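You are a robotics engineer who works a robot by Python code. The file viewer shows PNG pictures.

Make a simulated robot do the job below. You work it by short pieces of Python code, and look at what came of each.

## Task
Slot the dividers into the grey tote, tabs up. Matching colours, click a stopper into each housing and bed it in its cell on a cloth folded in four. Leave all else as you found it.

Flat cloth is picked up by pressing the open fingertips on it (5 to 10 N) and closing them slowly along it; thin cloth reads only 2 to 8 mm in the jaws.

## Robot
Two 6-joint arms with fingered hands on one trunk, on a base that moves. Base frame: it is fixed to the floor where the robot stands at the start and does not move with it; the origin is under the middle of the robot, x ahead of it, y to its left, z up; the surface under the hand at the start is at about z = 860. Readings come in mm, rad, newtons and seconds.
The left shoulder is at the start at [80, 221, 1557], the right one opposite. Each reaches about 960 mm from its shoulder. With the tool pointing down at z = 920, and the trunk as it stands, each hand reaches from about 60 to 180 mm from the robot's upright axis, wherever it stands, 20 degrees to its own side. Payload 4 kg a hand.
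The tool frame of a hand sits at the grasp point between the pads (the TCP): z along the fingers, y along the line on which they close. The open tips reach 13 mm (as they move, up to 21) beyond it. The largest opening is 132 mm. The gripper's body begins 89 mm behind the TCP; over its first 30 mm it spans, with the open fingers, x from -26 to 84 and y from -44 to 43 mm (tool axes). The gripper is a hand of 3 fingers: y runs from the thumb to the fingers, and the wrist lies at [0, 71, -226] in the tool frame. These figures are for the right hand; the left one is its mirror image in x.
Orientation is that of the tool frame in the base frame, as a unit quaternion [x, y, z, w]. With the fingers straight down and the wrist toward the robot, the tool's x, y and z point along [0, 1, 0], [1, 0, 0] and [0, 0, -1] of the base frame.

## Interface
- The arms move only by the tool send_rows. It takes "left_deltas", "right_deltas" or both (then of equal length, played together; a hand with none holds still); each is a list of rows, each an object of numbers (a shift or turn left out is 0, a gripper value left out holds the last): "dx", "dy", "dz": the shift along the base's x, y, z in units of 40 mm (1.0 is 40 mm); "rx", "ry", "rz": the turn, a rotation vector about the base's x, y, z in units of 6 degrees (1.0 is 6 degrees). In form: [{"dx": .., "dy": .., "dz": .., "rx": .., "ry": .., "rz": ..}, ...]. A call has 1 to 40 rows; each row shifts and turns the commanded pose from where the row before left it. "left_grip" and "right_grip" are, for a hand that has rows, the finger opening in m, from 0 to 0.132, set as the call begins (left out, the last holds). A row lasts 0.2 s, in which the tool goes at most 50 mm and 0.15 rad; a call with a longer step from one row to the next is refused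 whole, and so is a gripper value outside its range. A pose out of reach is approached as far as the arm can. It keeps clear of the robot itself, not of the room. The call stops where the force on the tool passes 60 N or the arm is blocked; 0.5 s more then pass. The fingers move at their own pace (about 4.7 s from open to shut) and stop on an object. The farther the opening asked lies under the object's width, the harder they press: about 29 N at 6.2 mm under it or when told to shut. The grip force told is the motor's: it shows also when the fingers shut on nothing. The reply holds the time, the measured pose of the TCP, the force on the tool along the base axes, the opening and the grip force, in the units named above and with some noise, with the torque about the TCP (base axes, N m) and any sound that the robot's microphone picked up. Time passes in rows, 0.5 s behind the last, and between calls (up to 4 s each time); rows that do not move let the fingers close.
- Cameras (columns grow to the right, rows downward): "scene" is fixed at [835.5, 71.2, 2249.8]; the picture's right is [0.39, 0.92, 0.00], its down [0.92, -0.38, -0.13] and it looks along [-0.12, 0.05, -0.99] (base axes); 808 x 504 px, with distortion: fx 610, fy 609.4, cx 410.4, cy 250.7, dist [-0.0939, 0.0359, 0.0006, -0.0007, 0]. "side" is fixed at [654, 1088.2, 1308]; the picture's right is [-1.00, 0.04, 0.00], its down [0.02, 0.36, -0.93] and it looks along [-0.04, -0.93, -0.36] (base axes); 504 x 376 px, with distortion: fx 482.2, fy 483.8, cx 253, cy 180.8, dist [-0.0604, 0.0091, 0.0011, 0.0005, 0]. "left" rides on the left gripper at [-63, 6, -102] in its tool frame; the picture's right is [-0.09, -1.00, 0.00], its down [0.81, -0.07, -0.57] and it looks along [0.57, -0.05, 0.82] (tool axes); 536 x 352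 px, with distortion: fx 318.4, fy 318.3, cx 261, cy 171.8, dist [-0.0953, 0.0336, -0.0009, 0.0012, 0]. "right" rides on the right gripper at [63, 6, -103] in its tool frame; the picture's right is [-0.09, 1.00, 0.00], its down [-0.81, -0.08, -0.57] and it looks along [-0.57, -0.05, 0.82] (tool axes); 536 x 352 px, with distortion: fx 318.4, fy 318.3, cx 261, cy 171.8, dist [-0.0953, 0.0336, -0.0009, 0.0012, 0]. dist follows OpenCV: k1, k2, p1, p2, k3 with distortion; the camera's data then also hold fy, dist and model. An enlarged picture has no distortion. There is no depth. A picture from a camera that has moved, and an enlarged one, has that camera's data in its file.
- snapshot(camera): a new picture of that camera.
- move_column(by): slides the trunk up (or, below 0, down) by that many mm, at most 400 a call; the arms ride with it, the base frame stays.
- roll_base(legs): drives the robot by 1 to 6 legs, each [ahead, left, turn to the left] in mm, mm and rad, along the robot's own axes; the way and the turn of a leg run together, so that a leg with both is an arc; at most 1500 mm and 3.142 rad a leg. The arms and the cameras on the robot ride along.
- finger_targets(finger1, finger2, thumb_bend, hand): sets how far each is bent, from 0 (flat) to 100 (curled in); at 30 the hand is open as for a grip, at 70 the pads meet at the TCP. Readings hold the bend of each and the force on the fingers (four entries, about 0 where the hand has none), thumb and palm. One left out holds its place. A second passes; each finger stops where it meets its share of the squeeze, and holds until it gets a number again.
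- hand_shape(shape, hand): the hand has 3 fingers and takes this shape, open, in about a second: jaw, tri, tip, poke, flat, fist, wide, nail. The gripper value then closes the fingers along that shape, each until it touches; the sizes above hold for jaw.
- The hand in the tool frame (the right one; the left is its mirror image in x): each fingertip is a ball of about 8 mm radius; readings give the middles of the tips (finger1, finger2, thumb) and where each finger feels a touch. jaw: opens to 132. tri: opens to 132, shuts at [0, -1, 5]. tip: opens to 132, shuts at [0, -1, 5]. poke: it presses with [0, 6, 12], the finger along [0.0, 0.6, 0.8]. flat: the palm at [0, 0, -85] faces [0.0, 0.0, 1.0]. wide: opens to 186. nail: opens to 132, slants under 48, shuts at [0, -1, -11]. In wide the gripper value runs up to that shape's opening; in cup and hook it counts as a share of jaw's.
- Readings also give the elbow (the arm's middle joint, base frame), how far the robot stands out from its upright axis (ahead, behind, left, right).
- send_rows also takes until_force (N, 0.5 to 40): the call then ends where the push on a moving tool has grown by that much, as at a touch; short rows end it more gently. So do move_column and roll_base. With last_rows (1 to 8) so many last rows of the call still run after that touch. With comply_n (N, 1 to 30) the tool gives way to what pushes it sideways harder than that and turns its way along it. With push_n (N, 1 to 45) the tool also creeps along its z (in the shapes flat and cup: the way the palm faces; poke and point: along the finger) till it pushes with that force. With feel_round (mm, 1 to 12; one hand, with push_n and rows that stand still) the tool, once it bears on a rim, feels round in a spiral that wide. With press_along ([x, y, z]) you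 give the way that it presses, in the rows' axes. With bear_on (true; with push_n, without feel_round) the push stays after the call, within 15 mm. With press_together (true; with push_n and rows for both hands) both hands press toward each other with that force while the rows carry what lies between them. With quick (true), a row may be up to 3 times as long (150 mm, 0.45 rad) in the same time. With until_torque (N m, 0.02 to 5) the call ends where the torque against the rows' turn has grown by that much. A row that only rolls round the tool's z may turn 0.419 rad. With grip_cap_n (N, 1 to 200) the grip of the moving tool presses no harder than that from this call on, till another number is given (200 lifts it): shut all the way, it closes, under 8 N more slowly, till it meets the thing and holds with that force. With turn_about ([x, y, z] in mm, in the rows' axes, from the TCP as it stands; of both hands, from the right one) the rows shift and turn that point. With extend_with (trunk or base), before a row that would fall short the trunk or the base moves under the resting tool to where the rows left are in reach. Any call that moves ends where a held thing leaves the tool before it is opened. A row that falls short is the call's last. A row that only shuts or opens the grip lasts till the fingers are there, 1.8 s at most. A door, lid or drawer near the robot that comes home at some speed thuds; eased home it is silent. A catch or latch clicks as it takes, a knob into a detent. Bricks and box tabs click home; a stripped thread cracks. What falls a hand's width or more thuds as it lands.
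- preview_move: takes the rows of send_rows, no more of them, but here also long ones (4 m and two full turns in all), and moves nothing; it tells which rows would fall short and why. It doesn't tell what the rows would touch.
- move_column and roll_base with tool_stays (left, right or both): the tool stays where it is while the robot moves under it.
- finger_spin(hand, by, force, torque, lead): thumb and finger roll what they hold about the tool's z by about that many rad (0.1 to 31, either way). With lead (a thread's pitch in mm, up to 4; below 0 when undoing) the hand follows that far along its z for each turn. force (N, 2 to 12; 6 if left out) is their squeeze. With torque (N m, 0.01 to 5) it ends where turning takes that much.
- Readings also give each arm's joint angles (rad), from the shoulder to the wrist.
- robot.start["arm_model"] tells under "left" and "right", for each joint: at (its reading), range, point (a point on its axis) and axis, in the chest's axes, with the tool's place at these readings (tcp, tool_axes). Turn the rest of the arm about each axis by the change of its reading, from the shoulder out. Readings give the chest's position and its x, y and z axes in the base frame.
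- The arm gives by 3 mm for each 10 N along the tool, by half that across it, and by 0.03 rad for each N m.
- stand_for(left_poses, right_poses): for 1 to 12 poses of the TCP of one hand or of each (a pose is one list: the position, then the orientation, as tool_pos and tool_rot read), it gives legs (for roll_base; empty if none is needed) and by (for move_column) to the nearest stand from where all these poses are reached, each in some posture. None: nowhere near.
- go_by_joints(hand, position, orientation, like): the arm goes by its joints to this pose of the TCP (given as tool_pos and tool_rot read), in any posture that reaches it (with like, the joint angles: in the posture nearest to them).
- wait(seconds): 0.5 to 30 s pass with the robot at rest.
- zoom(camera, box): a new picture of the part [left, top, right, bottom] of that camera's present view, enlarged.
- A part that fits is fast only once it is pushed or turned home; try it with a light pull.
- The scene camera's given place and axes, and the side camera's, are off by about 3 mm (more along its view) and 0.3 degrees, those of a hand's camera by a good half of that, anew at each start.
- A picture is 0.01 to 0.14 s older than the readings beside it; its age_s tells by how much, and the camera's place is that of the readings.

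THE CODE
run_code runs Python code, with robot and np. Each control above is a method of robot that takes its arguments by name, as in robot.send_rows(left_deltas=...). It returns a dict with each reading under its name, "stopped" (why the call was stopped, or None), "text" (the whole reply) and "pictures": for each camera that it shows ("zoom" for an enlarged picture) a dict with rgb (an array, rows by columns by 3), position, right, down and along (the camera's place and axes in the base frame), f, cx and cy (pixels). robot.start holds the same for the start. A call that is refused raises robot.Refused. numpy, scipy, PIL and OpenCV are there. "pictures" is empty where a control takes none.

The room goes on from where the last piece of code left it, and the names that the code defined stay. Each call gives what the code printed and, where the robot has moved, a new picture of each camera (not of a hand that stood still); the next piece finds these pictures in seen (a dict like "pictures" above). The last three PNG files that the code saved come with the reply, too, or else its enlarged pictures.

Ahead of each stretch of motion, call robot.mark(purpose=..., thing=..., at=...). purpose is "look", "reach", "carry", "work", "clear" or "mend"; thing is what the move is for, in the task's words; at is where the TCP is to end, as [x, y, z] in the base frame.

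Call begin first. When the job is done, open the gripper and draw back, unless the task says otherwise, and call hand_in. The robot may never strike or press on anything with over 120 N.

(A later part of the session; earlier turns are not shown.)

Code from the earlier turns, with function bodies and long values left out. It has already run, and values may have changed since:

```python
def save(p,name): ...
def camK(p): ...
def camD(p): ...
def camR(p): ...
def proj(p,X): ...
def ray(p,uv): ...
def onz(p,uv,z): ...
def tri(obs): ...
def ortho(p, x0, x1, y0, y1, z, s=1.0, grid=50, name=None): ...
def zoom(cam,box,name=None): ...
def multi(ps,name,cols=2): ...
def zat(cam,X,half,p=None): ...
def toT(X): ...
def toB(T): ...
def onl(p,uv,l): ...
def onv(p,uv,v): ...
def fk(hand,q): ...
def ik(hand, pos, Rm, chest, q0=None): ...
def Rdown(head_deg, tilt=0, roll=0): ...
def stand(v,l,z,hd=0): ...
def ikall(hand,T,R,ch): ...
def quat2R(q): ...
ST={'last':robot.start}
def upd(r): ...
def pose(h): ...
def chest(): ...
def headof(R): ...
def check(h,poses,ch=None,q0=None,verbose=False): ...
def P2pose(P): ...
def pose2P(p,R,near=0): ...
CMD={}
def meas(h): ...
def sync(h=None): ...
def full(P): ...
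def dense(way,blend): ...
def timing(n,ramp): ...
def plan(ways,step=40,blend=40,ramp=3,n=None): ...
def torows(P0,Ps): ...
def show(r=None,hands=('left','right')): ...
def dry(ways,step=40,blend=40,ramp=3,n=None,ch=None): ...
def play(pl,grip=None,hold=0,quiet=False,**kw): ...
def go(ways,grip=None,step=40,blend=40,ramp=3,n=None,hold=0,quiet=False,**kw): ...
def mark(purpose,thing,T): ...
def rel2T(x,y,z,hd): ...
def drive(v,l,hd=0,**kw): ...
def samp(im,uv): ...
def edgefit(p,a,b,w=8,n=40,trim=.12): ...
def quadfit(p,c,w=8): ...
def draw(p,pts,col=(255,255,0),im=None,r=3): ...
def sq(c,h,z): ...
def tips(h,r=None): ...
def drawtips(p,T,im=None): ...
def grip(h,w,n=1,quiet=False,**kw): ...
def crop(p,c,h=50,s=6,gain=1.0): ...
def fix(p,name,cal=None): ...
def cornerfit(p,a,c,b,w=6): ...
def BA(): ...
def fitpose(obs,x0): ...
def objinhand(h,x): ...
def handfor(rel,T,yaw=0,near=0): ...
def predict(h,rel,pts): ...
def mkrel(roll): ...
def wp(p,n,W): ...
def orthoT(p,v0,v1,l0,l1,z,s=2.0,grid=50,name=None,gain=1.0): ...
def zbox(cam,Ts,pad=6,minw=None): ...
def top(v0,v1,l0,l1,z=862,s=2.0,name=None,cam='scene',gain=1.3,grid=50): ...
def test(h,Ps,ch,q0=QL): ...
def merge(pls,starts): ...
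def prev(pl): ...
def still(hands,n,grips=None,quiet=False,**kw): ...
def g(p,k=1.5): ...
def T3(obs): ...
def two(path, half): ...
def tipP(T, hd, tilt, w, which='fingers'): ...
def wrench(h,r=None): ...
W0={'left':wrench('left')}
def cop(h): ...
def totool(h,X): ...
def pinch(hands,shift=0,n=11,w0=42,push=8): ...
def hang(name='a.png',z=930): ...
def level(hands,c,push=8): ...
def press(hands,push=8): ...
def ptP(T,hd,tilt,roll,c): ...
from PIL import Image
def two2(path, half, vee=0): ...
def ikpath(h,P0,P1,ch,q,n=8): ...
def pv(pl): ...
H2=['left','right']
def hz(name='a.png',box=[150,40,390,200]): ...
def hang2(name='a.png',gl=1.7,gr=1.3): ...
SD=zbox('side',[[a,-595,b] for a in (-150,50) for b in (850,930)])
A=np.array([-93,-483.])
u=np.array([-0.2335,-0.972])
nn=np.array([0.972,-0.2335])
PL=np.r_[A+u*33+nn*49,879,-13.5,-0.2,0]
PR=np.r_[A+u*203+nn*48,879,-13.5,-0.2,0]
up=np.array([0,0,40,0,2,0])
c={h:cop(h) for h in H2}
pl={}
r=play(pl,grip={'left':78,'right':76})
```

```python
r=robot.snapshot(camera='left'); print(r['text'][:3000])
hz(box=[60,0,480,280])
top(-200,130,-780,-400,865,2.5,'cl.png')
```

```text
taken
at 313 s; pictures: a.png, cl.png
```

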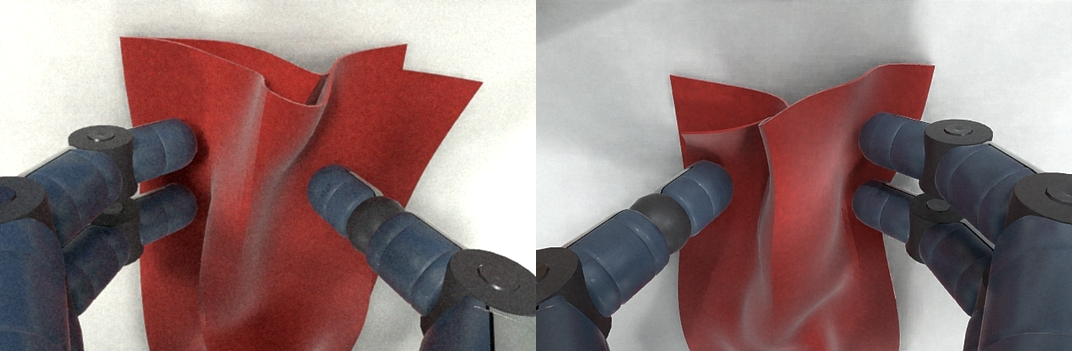

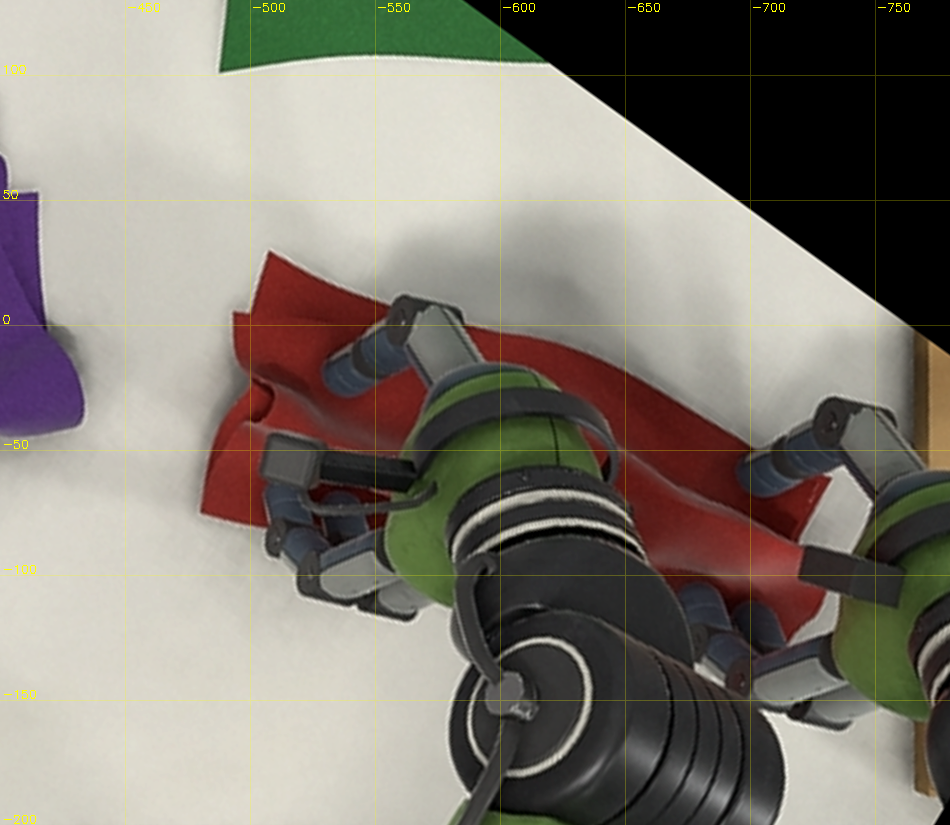

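```python
print(ST['last']['text'])
print(robot.start['text'][:2500])
```

```text
t: 312.9
left_tool_pos: [788.5, -620.0, 874.9]
left_tool_rot: [-0.704, 0.71, 0.001, 0.002]
left_contact_force: [-0.8, -0.1, 0.0]
left_ft_torque: [-0.02, -0.11, 0.01]
left_width: 41.0
left_grip_force: 2.6
left_shape: jaw
left_bend: [59.0, 59.0, 58.0]
left_finger forces: [0.0, 0.0, 0.0, 0.0, 0.1, 0.1]
left_fingertips: [[-11.8, 27.2, 4.4], [11.1, 27.1, 4.6], [-0.2, -26.9, 3.4]]
left_joint angles: [-0.445, -0.209, 0.0, 1.651, -0.199, -0.763, -2.838]
left_elbow: [390.0, -548.0, 1182.0]
right_tool_pos: [787.6, -790.1, 874.9]
right_tool_rot: [-0.706, 0.708, 0.001, 0.0]
right_contact_force: [-1.1, 0.7, 4.8]
right_ft_torque: [-0.13, 0.13, -0.03]
right_width: 49.9
right_grip_force: 5.5
right_shape: jaw
right_bend: [53.0, 55.0, 56.0]
right_finger forces: [0.0, 0.1, 0.1, 0.0, 0.0, 0.0]
right_fingertips: [[11.4, 36.3, 5.4], [-12.0, 33.6, 5.6], [0.2, -29.2, 1.5]]
right_joint angles: [-0.583, -0.267, 0.0, 1.7, -0.586, -0.998, -2.114]
right_elbow: [487.0, -1032.0, 1185.0]
left joints allow a turn about the tool's z of: [0.0, -2.269]
right joints allow a turn about the tool's z of: [1.745, -0.524]
trunk travel left (down, up): [-809.0, 31.0]
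robot x, y, heading: [398.7, -790.0, 0.227]
stands out: [480.0, 290.0, 320.0, 330.0]
chest position: [403.1, -789.7, 1556.8]
chest axes: [[0.9743, 0.2253, -0.0006], [-0.2253, 0.9743, -0.0001], [0.0005, 0.0002, 1.0]]
t: 0.0
left_tool_pos: [442.6, 594.1, 968.6]
left_tool_rot: [0.707, 0.707, 0.0, 0.0]
left_contact_force: [0.0, 0.0, 0.0]
left_ft_torque: [0.0, 0.0, 0.0]
left_width: 131.8
left_grip_force: 0.1
left_shape: jaw
left_bend: [30.0, 30.0, 30.0]
left_finger forces: [0.0, 0.0, 0.0, 0.0, 0.1, 0.0]
left_fingertips: [[-12.2, 74.3, 4.5], [12.9, 73.7, 5.3], [0.2, -74.6, 4.7]]
left_joint angles: [0.714, 0.555, 0.0, 0.946, -0.483, -2.014, -0.81]
left_elbow: [254.0, 371.0, 1258.0]
right_tool_pos: [625.8, -226.6, 969.2]
right_tool_rot: [0.706, 0.708, -0.001, 0.001]
right_contact_force: [0.0, 0.0, 0.0]
right_ft_torque: [0.0, 0.0, 0.0]
right_width: 131.8
right_grip_force: 0.1
right_shape: jaw
right_bend: [30.0, 30.0, 30.0]
right_finger forces: [0.1, 0.0, 0.0, 0.0, 0.1, 0.0]
right_fingertips: [[12.8, 74.4, 5.3], [-11.5, 74.0, 5.2], [0.4, -74.3, 3.4]]
right_joint angles: [0.01, 0.777, 0.0, 0.55, -0.009, -2.023, -0.012]
right_elbow: [370.0, -224.0, 1316.0]
trunk travel left (down, up): [-809.0, 31.0]
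robot x, y, heading: [-1.9, -5.6, 0.006]
stands out: [750.0, 290.0, 650.0, 290.0]
chest position: [5.0, 1.5, 1556.8]
chest axes: [[1.0, 0.0, -0.0032], [0.0, 1.0, -0.001], [0.0032, 0.001, 1.0]]
at 313 s; pictures: none, as the robot has not moved
```

```python
mark('mend','red cloth',CMD['right'])
def ft(h,b,b2=None,bt=None,quiet=False):
    r=upd(robot.finger_targets(finger1=b,finger2=b if b2 is None else b2,thumb_bend=b if bt is None else bt,hand=h))
    if not quiet: show(r,[h]); print('  ',r[h+'_bend'],r[h+'_fingertips'])
    return r
ft('right',41)
hz(box=[60,0,480,280])
```

```text
t 314.4 stopped None chestT [-457.08 -606.07 1556.8 ] hd -0.23
  right [ -82.49 -694.58  875.    -13.41   -0.08   -0.08] F [0.86 0.62 4.6 ] Tq [-0.09  0.22 -0.05] w 97.1 g 0.0 q [-0.58 -0.27  0.    1.7  -0.59 -1.   -2.12]
   [42.0, 42.0, 41.0] [[11.6, 54.4, 4.7], [-11.7, 54.4, 6.4], [-0.2, -56.7, 4.0]]
at 315 s; pictures: scene, right, side, a.png
```

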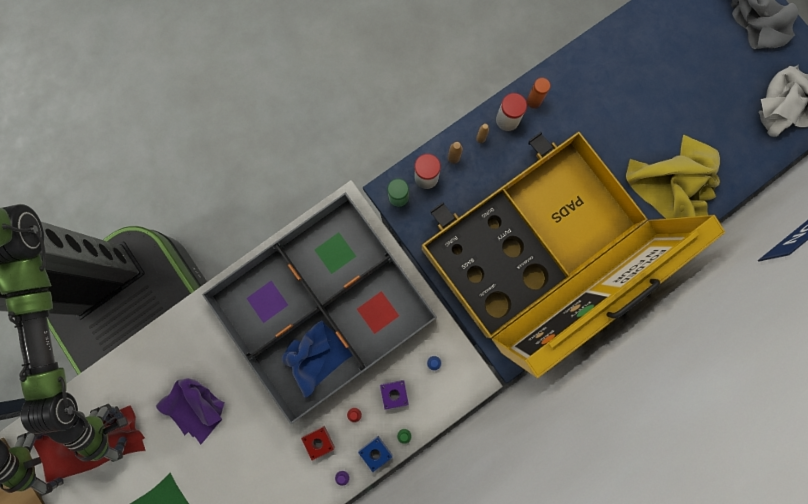

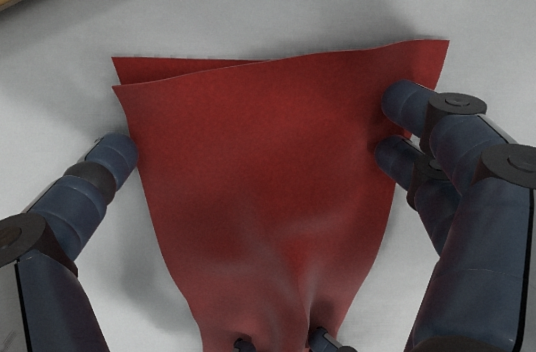

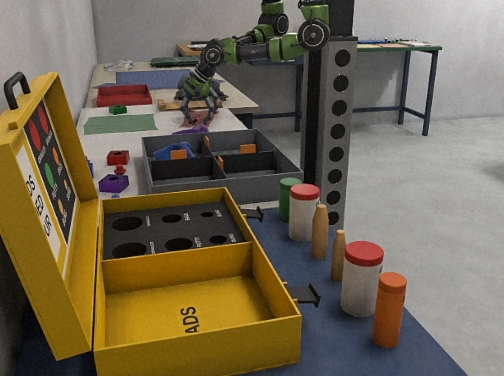

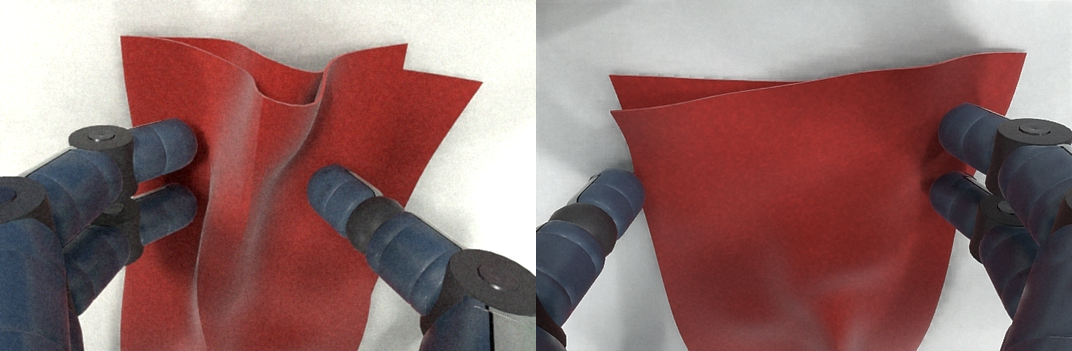

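```python
ft('left',57,quiet=True)
sync('left'); CMD['left'][2]=874.9
r=play({'left':np.array([CMD['left']+[0,0,-1.4,0,-0.4,0]]*2)})
print(cop('left'))
ft('left',43)
hz(box=[60,0,480,280])
```

```text
t 316.2 stopped None chestT [-457.44 -606.29 1556.9 ] hd -0.23
  left [ -42.95 -529.25  875.    -13.74   -0.33   -0.32] F [-1.11 -0.77  5.3 ] Tq [-0.02 -0.16  0.02] w 48.4 g 0.0 q [-0.45 -0.2   0.    1.65 -0.2  -0.77 -2.84]
  > left joints allow a turn about the tool's z of: [0.0, -2.269]
(array([ 0.97,  0.12, -4.9 ]), array([ 0.02, -0.04, -0.  ]), np.float64(-4.331019119183678), np.float64(-10.750089897876762))
t 317.2 stopped None chestT [-457.1  -606.17 1556.8 ] hd -0.23
  left [ -42.46 -529.36  875.    -13.74   -0.41   -0.24] F [-0.1   0.44  6.7 ] Tq [-0.02 -0.1   0.01] w 89.3 g 0.1 q [-0.45 -0.2   0.    1.65 -0.2  -0.77 -2.84]
   [43.0, 46.0, 44.0] [[-11.5, 51.9, 4.3], [11.5, 46.8, 6.0], [0.1, -51.7, 3.8]]
at 317 s; pictures: scene, left, side, a.png
```

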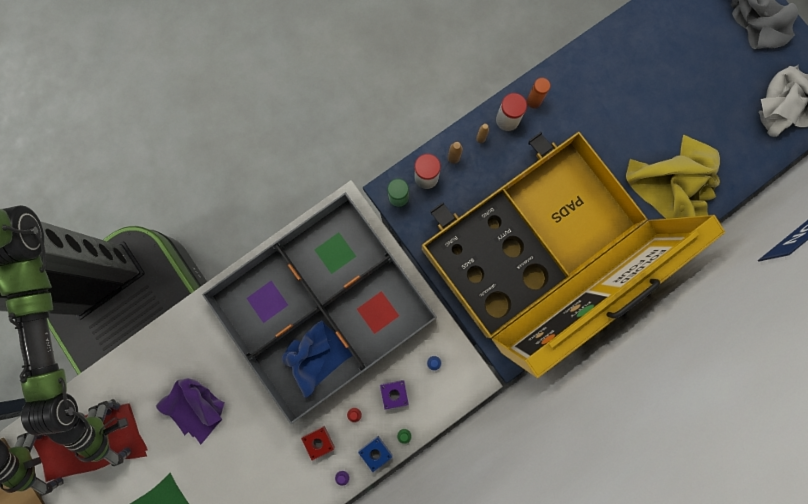

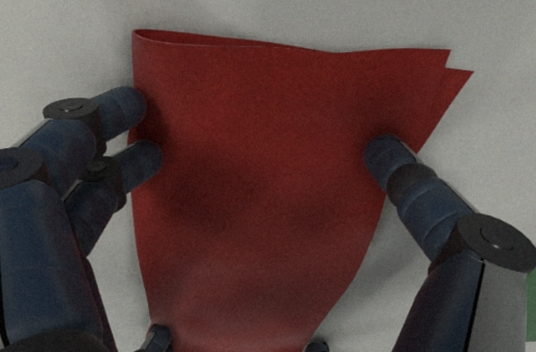

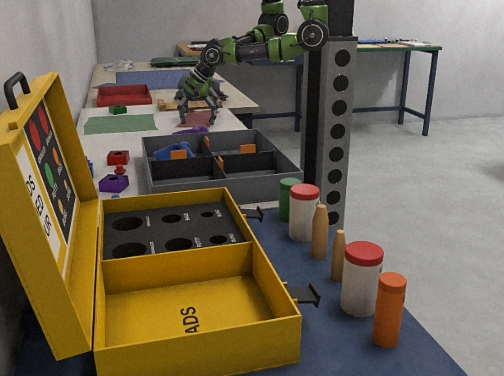

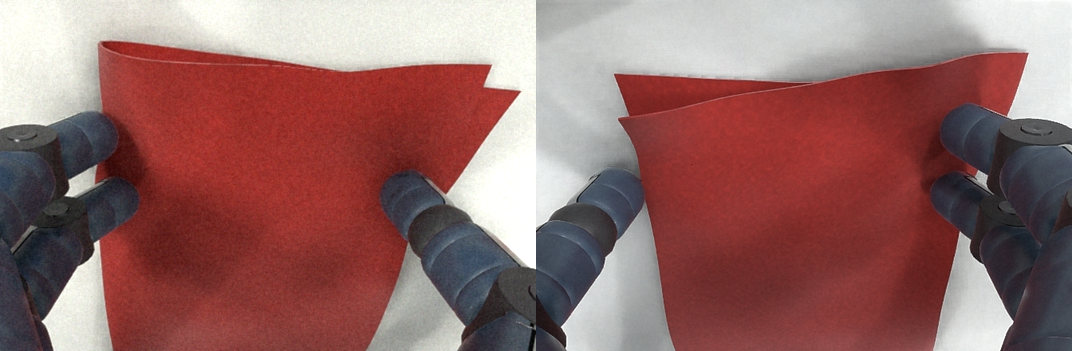

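```python
sync()
L0=CMD['left'].copy(); R0=CMD['right'].copy()
pl=plan({'left':[L0+[0,0,22,0,0,0],[-55,-570,905,30,0,0],[-64.5,-615.5,893,74,-0.3,0]],'right':[R0+[0,0,25,0,0,0],[-70,-770,925,-8,0,-3],[-60,-800,935,-5,0,-3]]},step=20,blend=15,n=16)
print(np.abs(np.diff(pl['left'][:,3])).max())
if prev(pl):
    mark('reach','red cloth',pl['left'][-1]); play(pl,hold=1)
top(-200,130,-780,-400,863,2.5,'cl.png')
```

```text
7.040164647842943
left rows 16 ik err 0.0 margin 0.14 [-0.78  0.12  0.    1.36 -0.61 -1.81 -1.11]
right rows 16 ik err 0.0 margin 0.09 [-0.09 -0.35  0.    1.93 -0.1  -0.9  -2.91]
every row is in reach
t 318.2 stopped stopped in row 3 (left hand): the held thing left the tool; the commanded pose is now the measured one chestT [-456.79 -606.14 1556.8 ] hd -0.23
  left [ -44.79 -534.46  895.8    -8.06   -0.39   -0.26] F [ 0.37 -0.19  0.5 ] Tq [0.01 0.08 0.  ] w 91.3 g 0.1 q [-0.48 -0.21  0.    1.72 -0.29 -0.87 -2.68]
  right [ -81.99 -694.6   888.    -13.41    0.24   -0.08] F [-0.41 -0.01 -0.1 ] Tq [-0.01 -0.09 -0.03] w 98.7 g 0.1 q [-0.58 -0.28  0.    1.75 -0.58 -1.03 -2.13]
  > left joints allow a turn about the tool's z of: [0.175, -1.92]
  > right joints allow a turn about the tool's z of: [1.571, -0.524]
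  > stopped in row 3 (left hand): the held thing left the tool; the commanded pose is now the measured one
at 318 s; pictures: scene, right, left, side, cl.png
```

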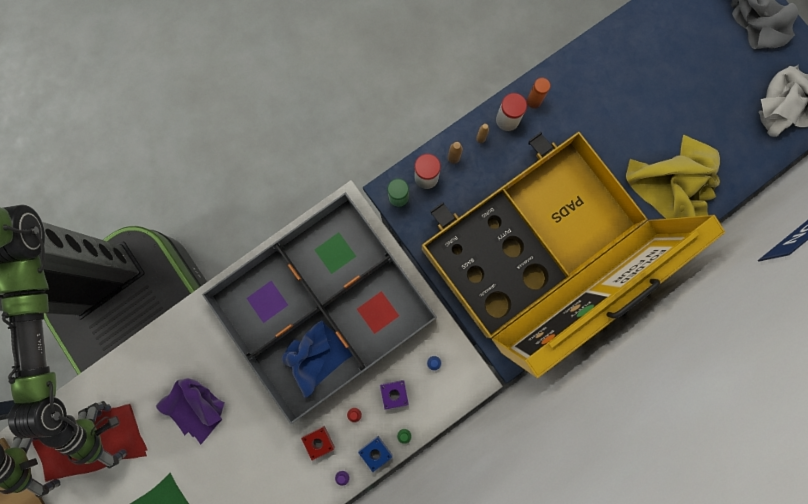

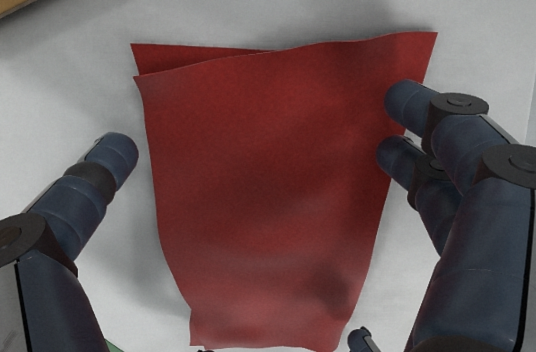

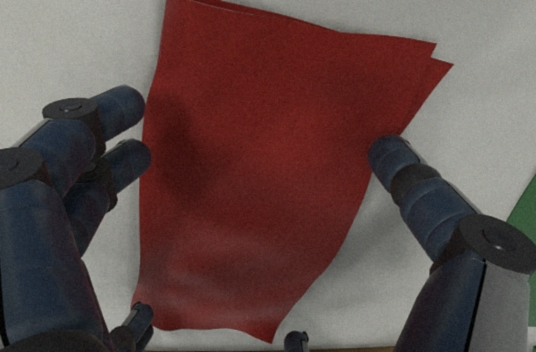

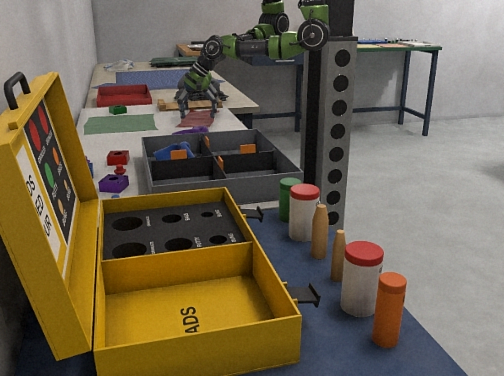

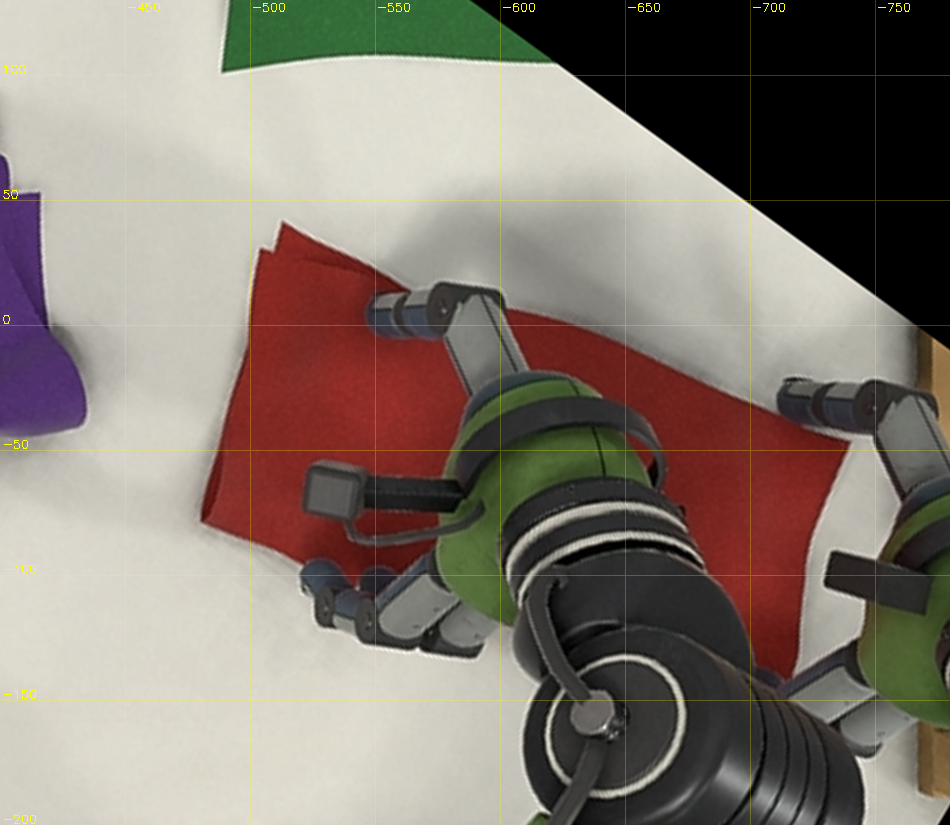

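```python
sync()
pl=plan({'left':[[-55,-575,903,35,-0.3,0],[-61,-610,890,68,-0.3,0],[-61,-610,878,71,-0.3,0]],'right':[[-80,-700,905,-12,0,0],[-70,-770,925,-8,0,-3],[-60,-800,935,-5,0,-3]]},step=20,blend=12,n=15)
print(np.abs(np.diff(pl['left'][:,3])).max())
if prev(pl):
    mark('reach','red cloth',pl['left'][-1]); r=play(pl,hold=1)
    if not r['stopped']:
        W0['left']=wrench('left')
        still(['left'],5,push_n=5,quiet=True); c=cop('left'); print(c,meas('left'),ST['last']['left_width'])
        hz(box=[0,0,536,352])
```

```text
6.5882998232865475
left rows 15 ik err 0.0 margin 0.27 [-0.77  0.11  0.    1.32 -0.62 -1.73 -1.14]
right rows 15 ik err 0.0 margin 0.09 [-0.09 -0.35  0.    1.93 -0.1  -0.9  -2.91]
every row is in reach
t 322.3 stopped None chestT [-456.36 -606.96 1556.8 ] hd -0.23
  left [ -60.91 -609.88  877.9    70.79    0.      0.  ] F [-0.14 -0.17  0.2 ] Tq [ 0.01 -0.02  0.01] w 91.3 g 0.1 q [-0.78  0.11  0.    1.33 -0.63 -1.74 -1.13]
  right [ -60.34 -799.86  935.     -4.97   -0.26   -3.11] F [-0.28  0.99  0.5 ] Tq [-0.15 -0.04 -0.07] w 98.7 g 0.1 q [-0.09 -0.36  0.    1.95 -0.09 -0.9  -2.92]
  > left joints allow a turn about the tool's z of: [1.745, -0.698]
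  > right joints allow a turn about the tool's z of: [1.745, 0.0]
(array([-1.54,  0.71, -6.59]), array([0.05, 0.1 , 0.07]), np.float64(-8.938437801129894), np.float64(17.461621081474934)) [ -60.85 -610.51  874.4    71.02   -0.46    0.02] 91.7
at 324 s; pictures: scene, right, left, side, a.png
```

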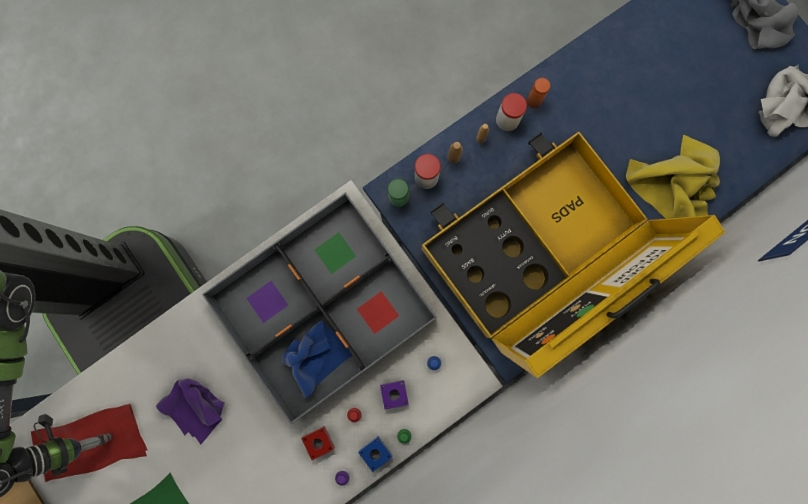

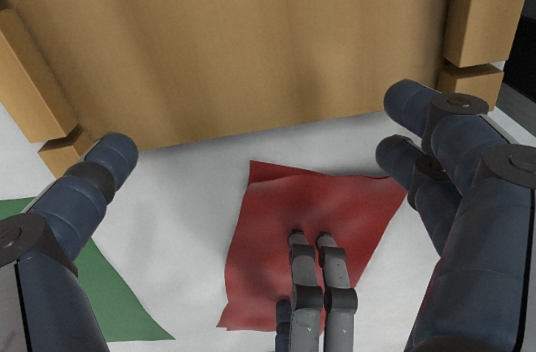

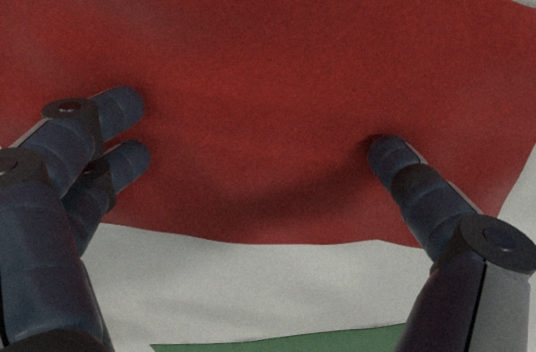

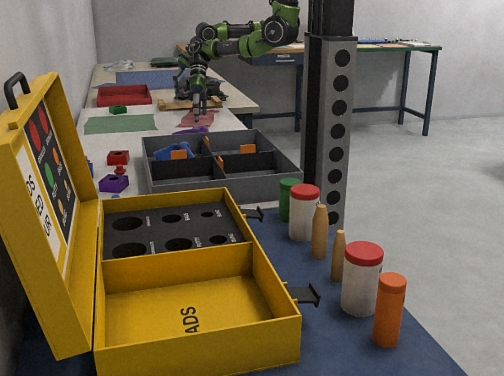

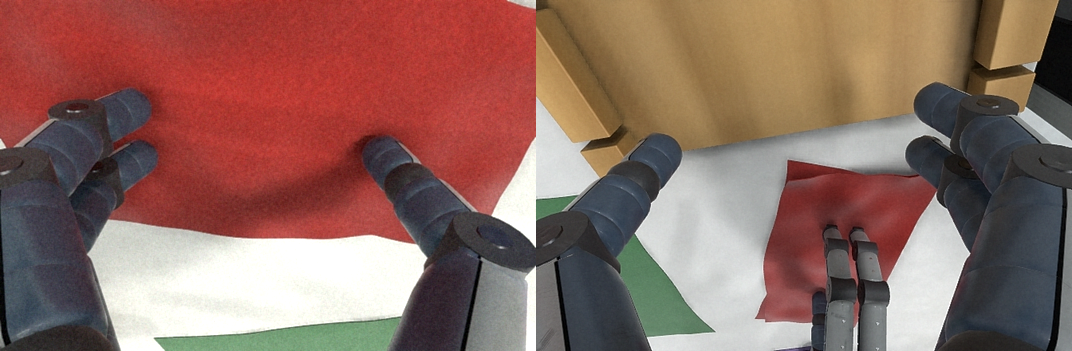

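```python
sync('left')
pl=plan({'left':[[-45,-606,CMD['left'][2],0,-0.3,0]]},n=15)
if prev(pl):
    mark('work','red cloth',pl['left'][-1]); r=play(pl,push_n=5)
top(-220,130,-760,-440,863,2.5,'cl.png')
```

```text
left rows 15 ik err 0.0 margin 0.30 [-0.69 -0.08  0.    1.52 -0.52 -0.95 -2.25]
every row is in reach
t 327.4 stopped None chestT [-456.93 -606.72 1556.8 ] hd -0.23
  left [ -44.87 -606.36  874.5     0.07   -0.41    0.03] F [-0.84 -0.93  3.4 ] Tq [0.01 0.06 0.06] w 92.4 g 0.0 q [-0.69 -0.08  0.    1.53 -0.53 -0.95 -2.24]
  > left joints allow a turn about the tool's z of: [0.349, -2.094]
at 327 s; pictures: scene, left, side, cl.png
```

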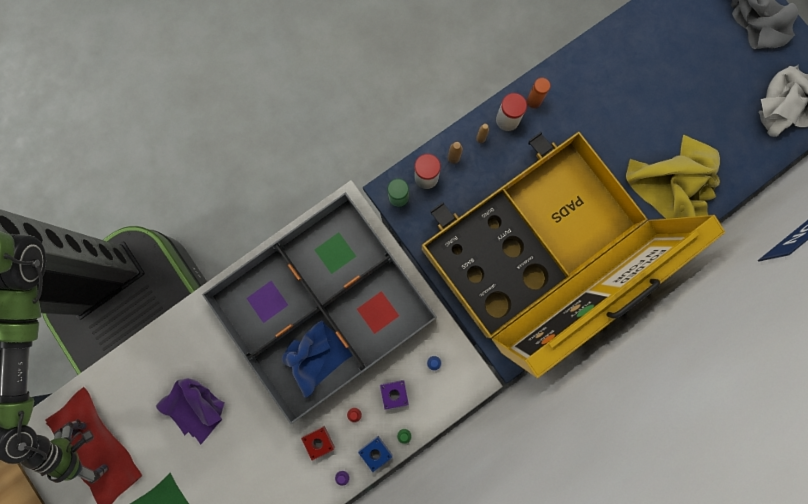

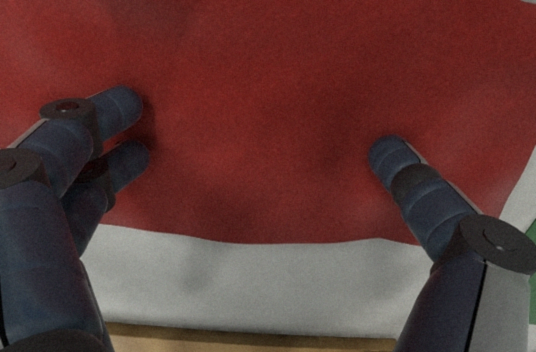

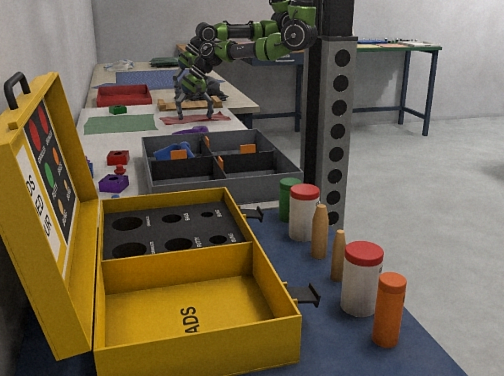

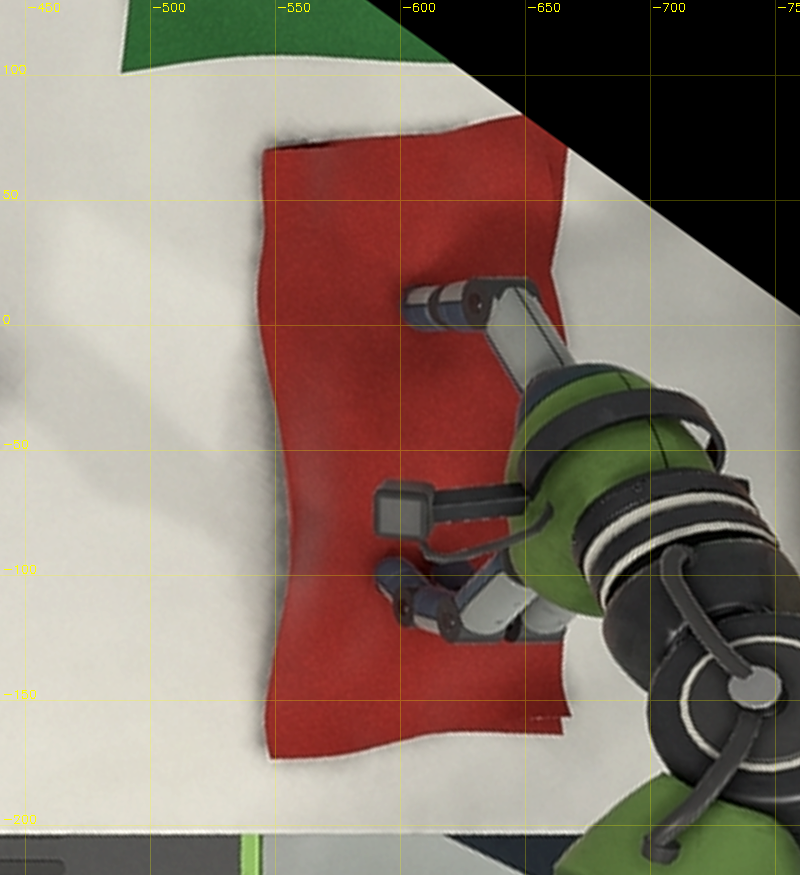

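```python
def unpress(hands,dz=14):
    sync()
    tgt={h:CMD[h]+[0,0,dz,0,0,0] for h in hands}
    r=play({h:np.array([CMD[h]+[0,0,dz*k,0,0,0] for k in (.45,1)]) for h in hands},quiet=True)
    print('unpress',r['stopped'],{h:meas(h)[2] for h in hands}); return r
w=two2([[-44.7,-606,879,6.5,-0.4,4]],38.5)
PL=np.array(w['left'][0]); PR=np.array(w['right'][0]); PL[3]=5; PR[3]=5
mark('reach','red cloth',PL)
unpress(['left'])
pl=plan({'left':[PL+[0,-8,18,0,0,0],PL+[0,0,12,0,0,0],PL],'right':[PR+[0,-25,30,0,0,0],PR+[0,0,14,0,0,0],PR]},step=22,blend=10,n=12)
if prev(pl): play(pl,grip={'left':46,'right':46},hold=1)
hz(box=[60,0,480,280])
```

```text
unpress stopped in row 2 (left hand): the held thing left the tool; the commanded pose is now the measured one {'left': np.float64(885.9)}
left rows 12 ik err 0.0 margin 0.73 [-0.58 -0.16  0.    1.62 -0.46 -0.91 -2.26]
right rows 12 ik err 0.0 margin 0.10 [-0.54 -0.15  0.    1.6  -0.32 -0.82 -2.53]
every row is in reach
t 331.0 stopped None chestT [-456.35 -606.04 1556.8 ] hd -0.23
  left [ -49.47 -567.88  879.5     4.97   -0.41    4.12] F [ 0.3  -0.48  1.  ] Tq [0.1  0.06 0.02] w 45.2 g 0.1 q [-0.59 -0.17  0.    1.63 -0.47 -0.91 -2.25]
  right [ -40.17 -643.11  879.      4.74   -0.31   -3.74] F [0.17 0.27 0.6 ] Tq [-0.05  0.02 -0.04] w 45.6 g 0.0 q [-0.55 -0.15  0.    1.61 -0.33 -0.83 -2.51]
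  > left joints allow a turn about the tool's z of: [0.349, -0.349]
  > right joints allow a turn about the tool's z of: [0.349, -0.175]
at 331 s; pictures: scene, right, left, side, a.png
```

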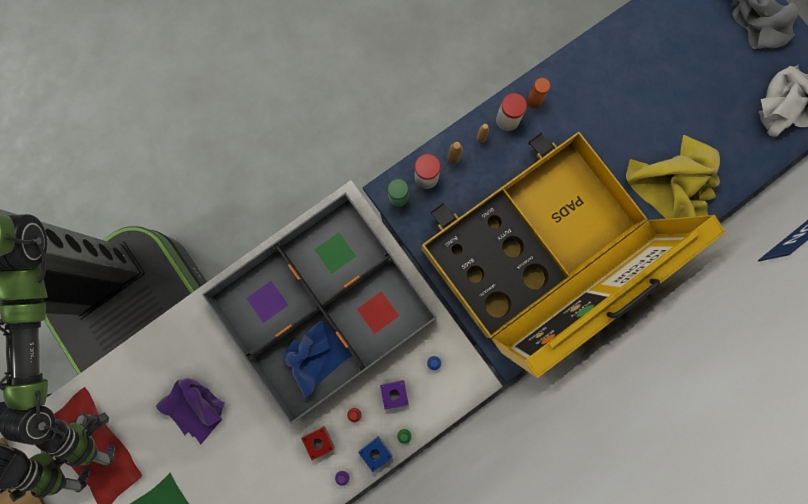

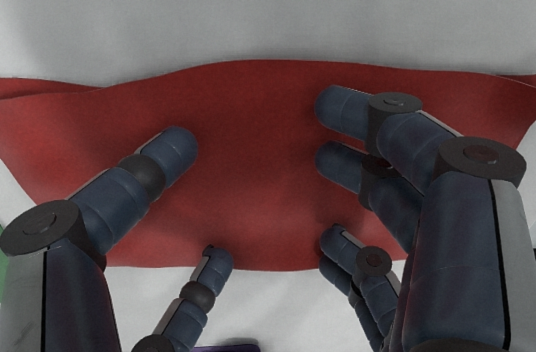

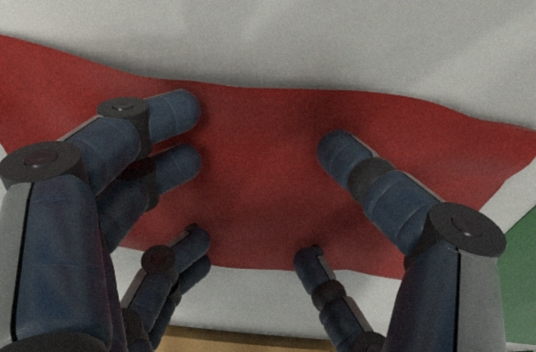

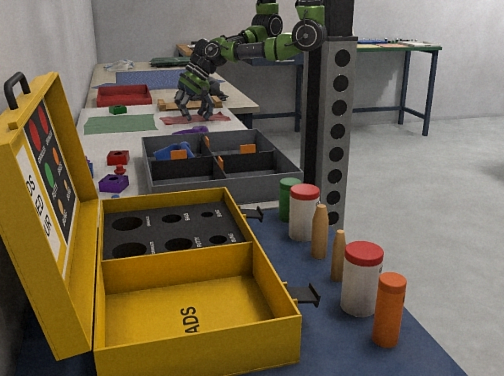

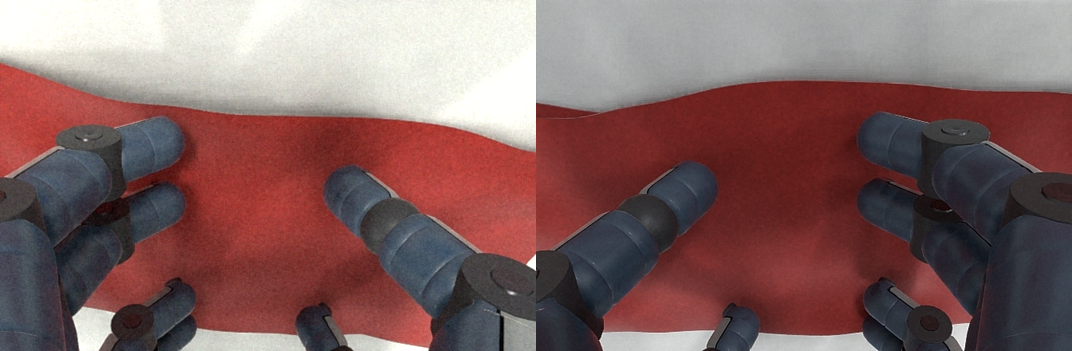

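```python
pR=fix(robot.snapshot(camera='right')['pictures']['right'],'right'); pL=fix(robot.snapshot(camera='left')['pictures']['left'],'left')
print('R bottom edge',toT(onz(pR,[(2,78),(95,86),(530,75)],862)).round(0))
for z in (863,868,873): print('R top edge',z,toT(onz(pR,[(200,64),(270,60),(340,63)],z)).round(0).tolist())
for z in (864,870): print('L fold edge',z,toT(onz(pL,[(180,78),(260,88),(340,89)],z)).round(0).tolist())
for h in H2: print(h,toT(tips(h)).round(1).tolist())
top(-220,130,-760,-440,863,2.5,'cl.png')
```

```text
R bottom edge [[  58. -667.  862.]
 [  22. -662.  862.]
 [-150. -665.  862.]]
R top edge 863 [[-21.0, -670.0, 863.0], [-46.0, -671.0, 863.0], [-72.0, -670.0, 863.0]]
R top edge 868 [[-22.0, -672.0, 868.0], [-46.0, -673.0, 868.0], [-71.0, -671.0, 868.0]]
R top edge 873 [[-23.0, -673.0, 873.0], [-46.0, -674.0, 873.0], [-70.0, -673.0, 873.0]]
L fold edge 864 [[-83.0, -551.0, 864.0], [-52.0, -550.0, 864.0], [-22.0, -544.0, 864.0]]
L fold edge 870 [[-82.0, -548.0, 870.0], [-53.0, -547.0, 870.0], [-24.0, -542.0, 870.0]]
left [[-81.2, -558.8, 874.0], [-79.7, -583.0, 876.3], [-17.3, -565.2, 875.9]]
right [[-68.8, -657.0, 873.2], [-71.7, -634.1, 874.5], [-8.2, -640.8, 874.1]]
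at 331 s; pictures: cl.png
```

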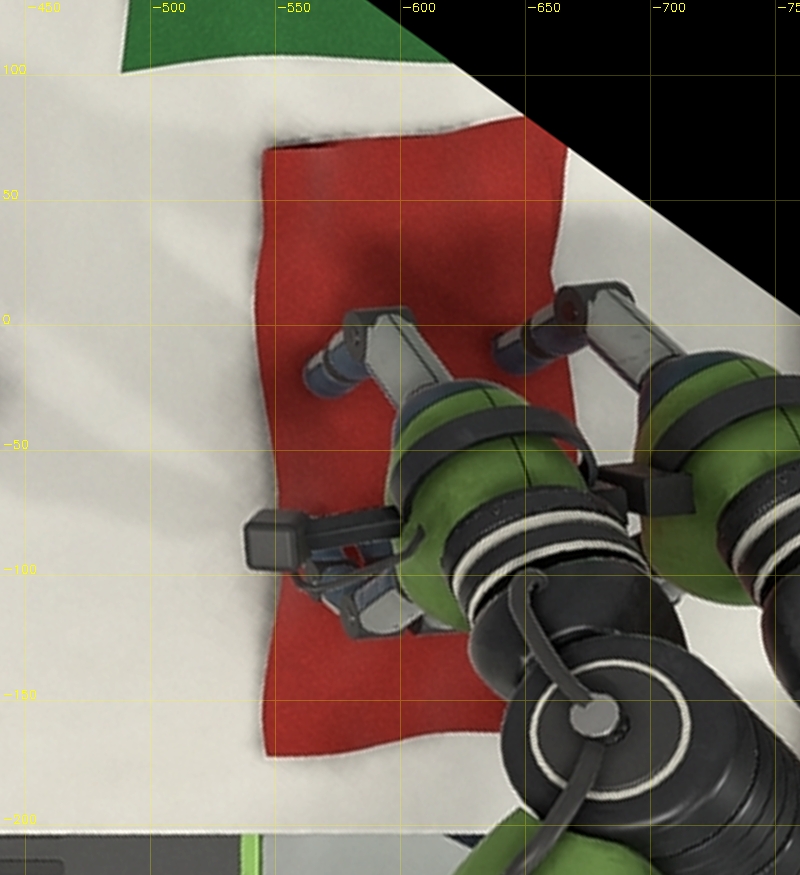

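```python
mark('work','red cloth',CMD['left'])
play({'left':np.array([[-49,-568.5,877.5,5,-1.15,4]]*2),'right':np.array([[-40.6,-641,877.5,5,-1.15,-4]]*2)},quiet=True)
def copT(h):
    # centre of pressure along the hand's closing line (+ = fingers' side), from the change of the wrench
    F,T=wrench(h); F=F-W0[h][0]; T=T-W0[h][1]
    return F,T
c=press(H2)
print({h:(np.round(c[h][2],1),np.round(c[h][3],1),ST['last'][h+'_width']) for h in H2})
```

```text
{'left': (np.float64(3.9), np.float64(-6.0), array([ -48.78, -569.27,  875.4 ,    4.95,   -0.99,    4.11])), 'right': (np.float64(16.4), np.float64(-9.7), array([ -40.29, -639.69,  875.6 ,    4.86,   -1.04,   -3.78]))}
{'left': (np.float64(17.4), np.float64(-6.2), np.float64(-0.99)), 'right': (np.float64(-7.6), np.float64(-6.8), np.float64(-1.33))}
{'left': (np.float64(2.0), np.float64(-6.8), np.float64(-1.56)), 'right': (np.float64(0.0), np.float64(-9.5), np.float64(-1.17))}
{'left': (np.float64(2.0), np.float64(14.9), 46.0), 'right': (np.float64(0.0), np.float64(4.5), 46.4)}
at 336 s; pictures: scene, right, left, side
```

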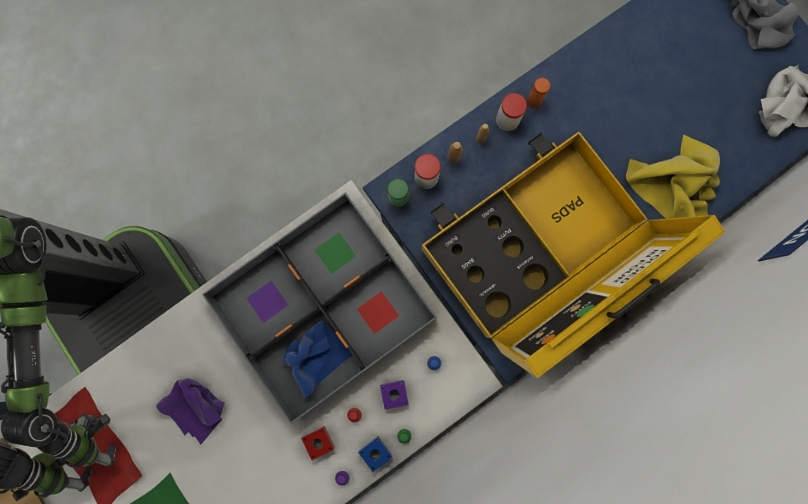

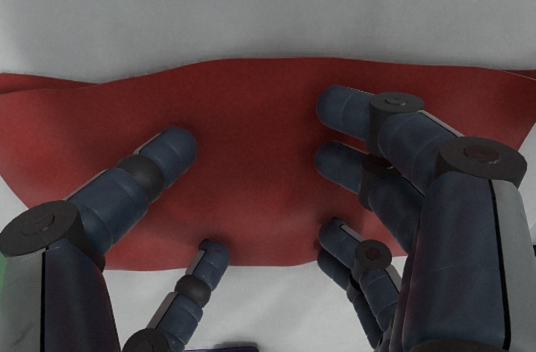

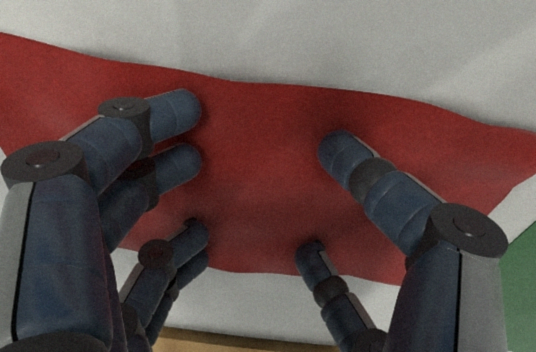

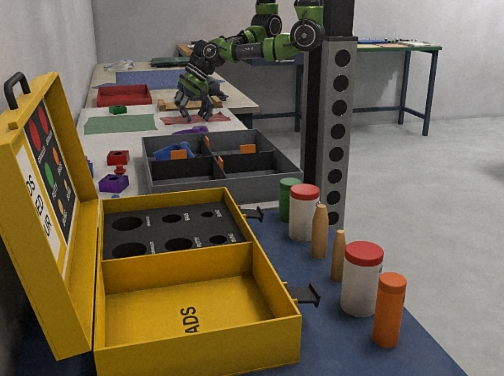

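```python
def pinch2(hands,w0=46,n=12,push=8,dz=-0.6,tmax=3.0):
    pl={}
    for h in hands:
        P=CMD[h].copy(); s0=w0+16; rows=[]
        for i in range(n):
            s=max(s0-5.6*(i+1),22); Q=P.copy(); Q[4]=max(P[4]*s0/s,-tmax) if P[4]<0 else P[4]; Q[2]+=dz*min(1,(i+1)/7); rows.append(Q)
        pl[h]=np.array(rows)
    r=play(pl,grip={h:0 for h in hands},push_n=push,grip_cap_n=25)
    for h in hands: print(h,r[h+'_fingertips'])
    return r
pinch2(H2)
hz(box=[120,0,420,200])
top(-220,130,-760,-440,863,2.5,'cl.png')
```

```text
t 339.0 stopped None chestT [-458.1  -606.04 1556.8 ] hd -0.23
  left [ -48.67 -569.71  876.6     4.79   -3.23    4.33] F [ 0.19 -1.79  6.3 ] Tq [-0.04 -0.05 -0.02] w 1.6 g 24.9 q [-0.56 -0.14  0.    1.61 -0.41 -0.93 -2.3 ]
  right [ -40.59 -638.8   876.      5.03   -3.09   -4.27] F [-1.75  2.16  7.8 ] Tq [0.06 0.05 0.01] w 0.8 g 25.2 q [-0.54 -0.12  0.    1.58 -0.28 -0.86 -2.55]
  > left joints allow a turn about the tool's z of: [0.349, -0.175]
  > right joints allow a turn about the tool's z of: [0.175, -0.175]
left [[-11.7, 5.9, 5.2], [12.0, 4.5, 5.4], [0.3, -12.4, 3.1]]
right [[12.8, 3.7, 4.7], [-11.7, 3.5, 6.5], [-0.4, -10.9, 2.8]]
at 339 s; pictures: scene, right, left, side, a.png, cl.png
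```

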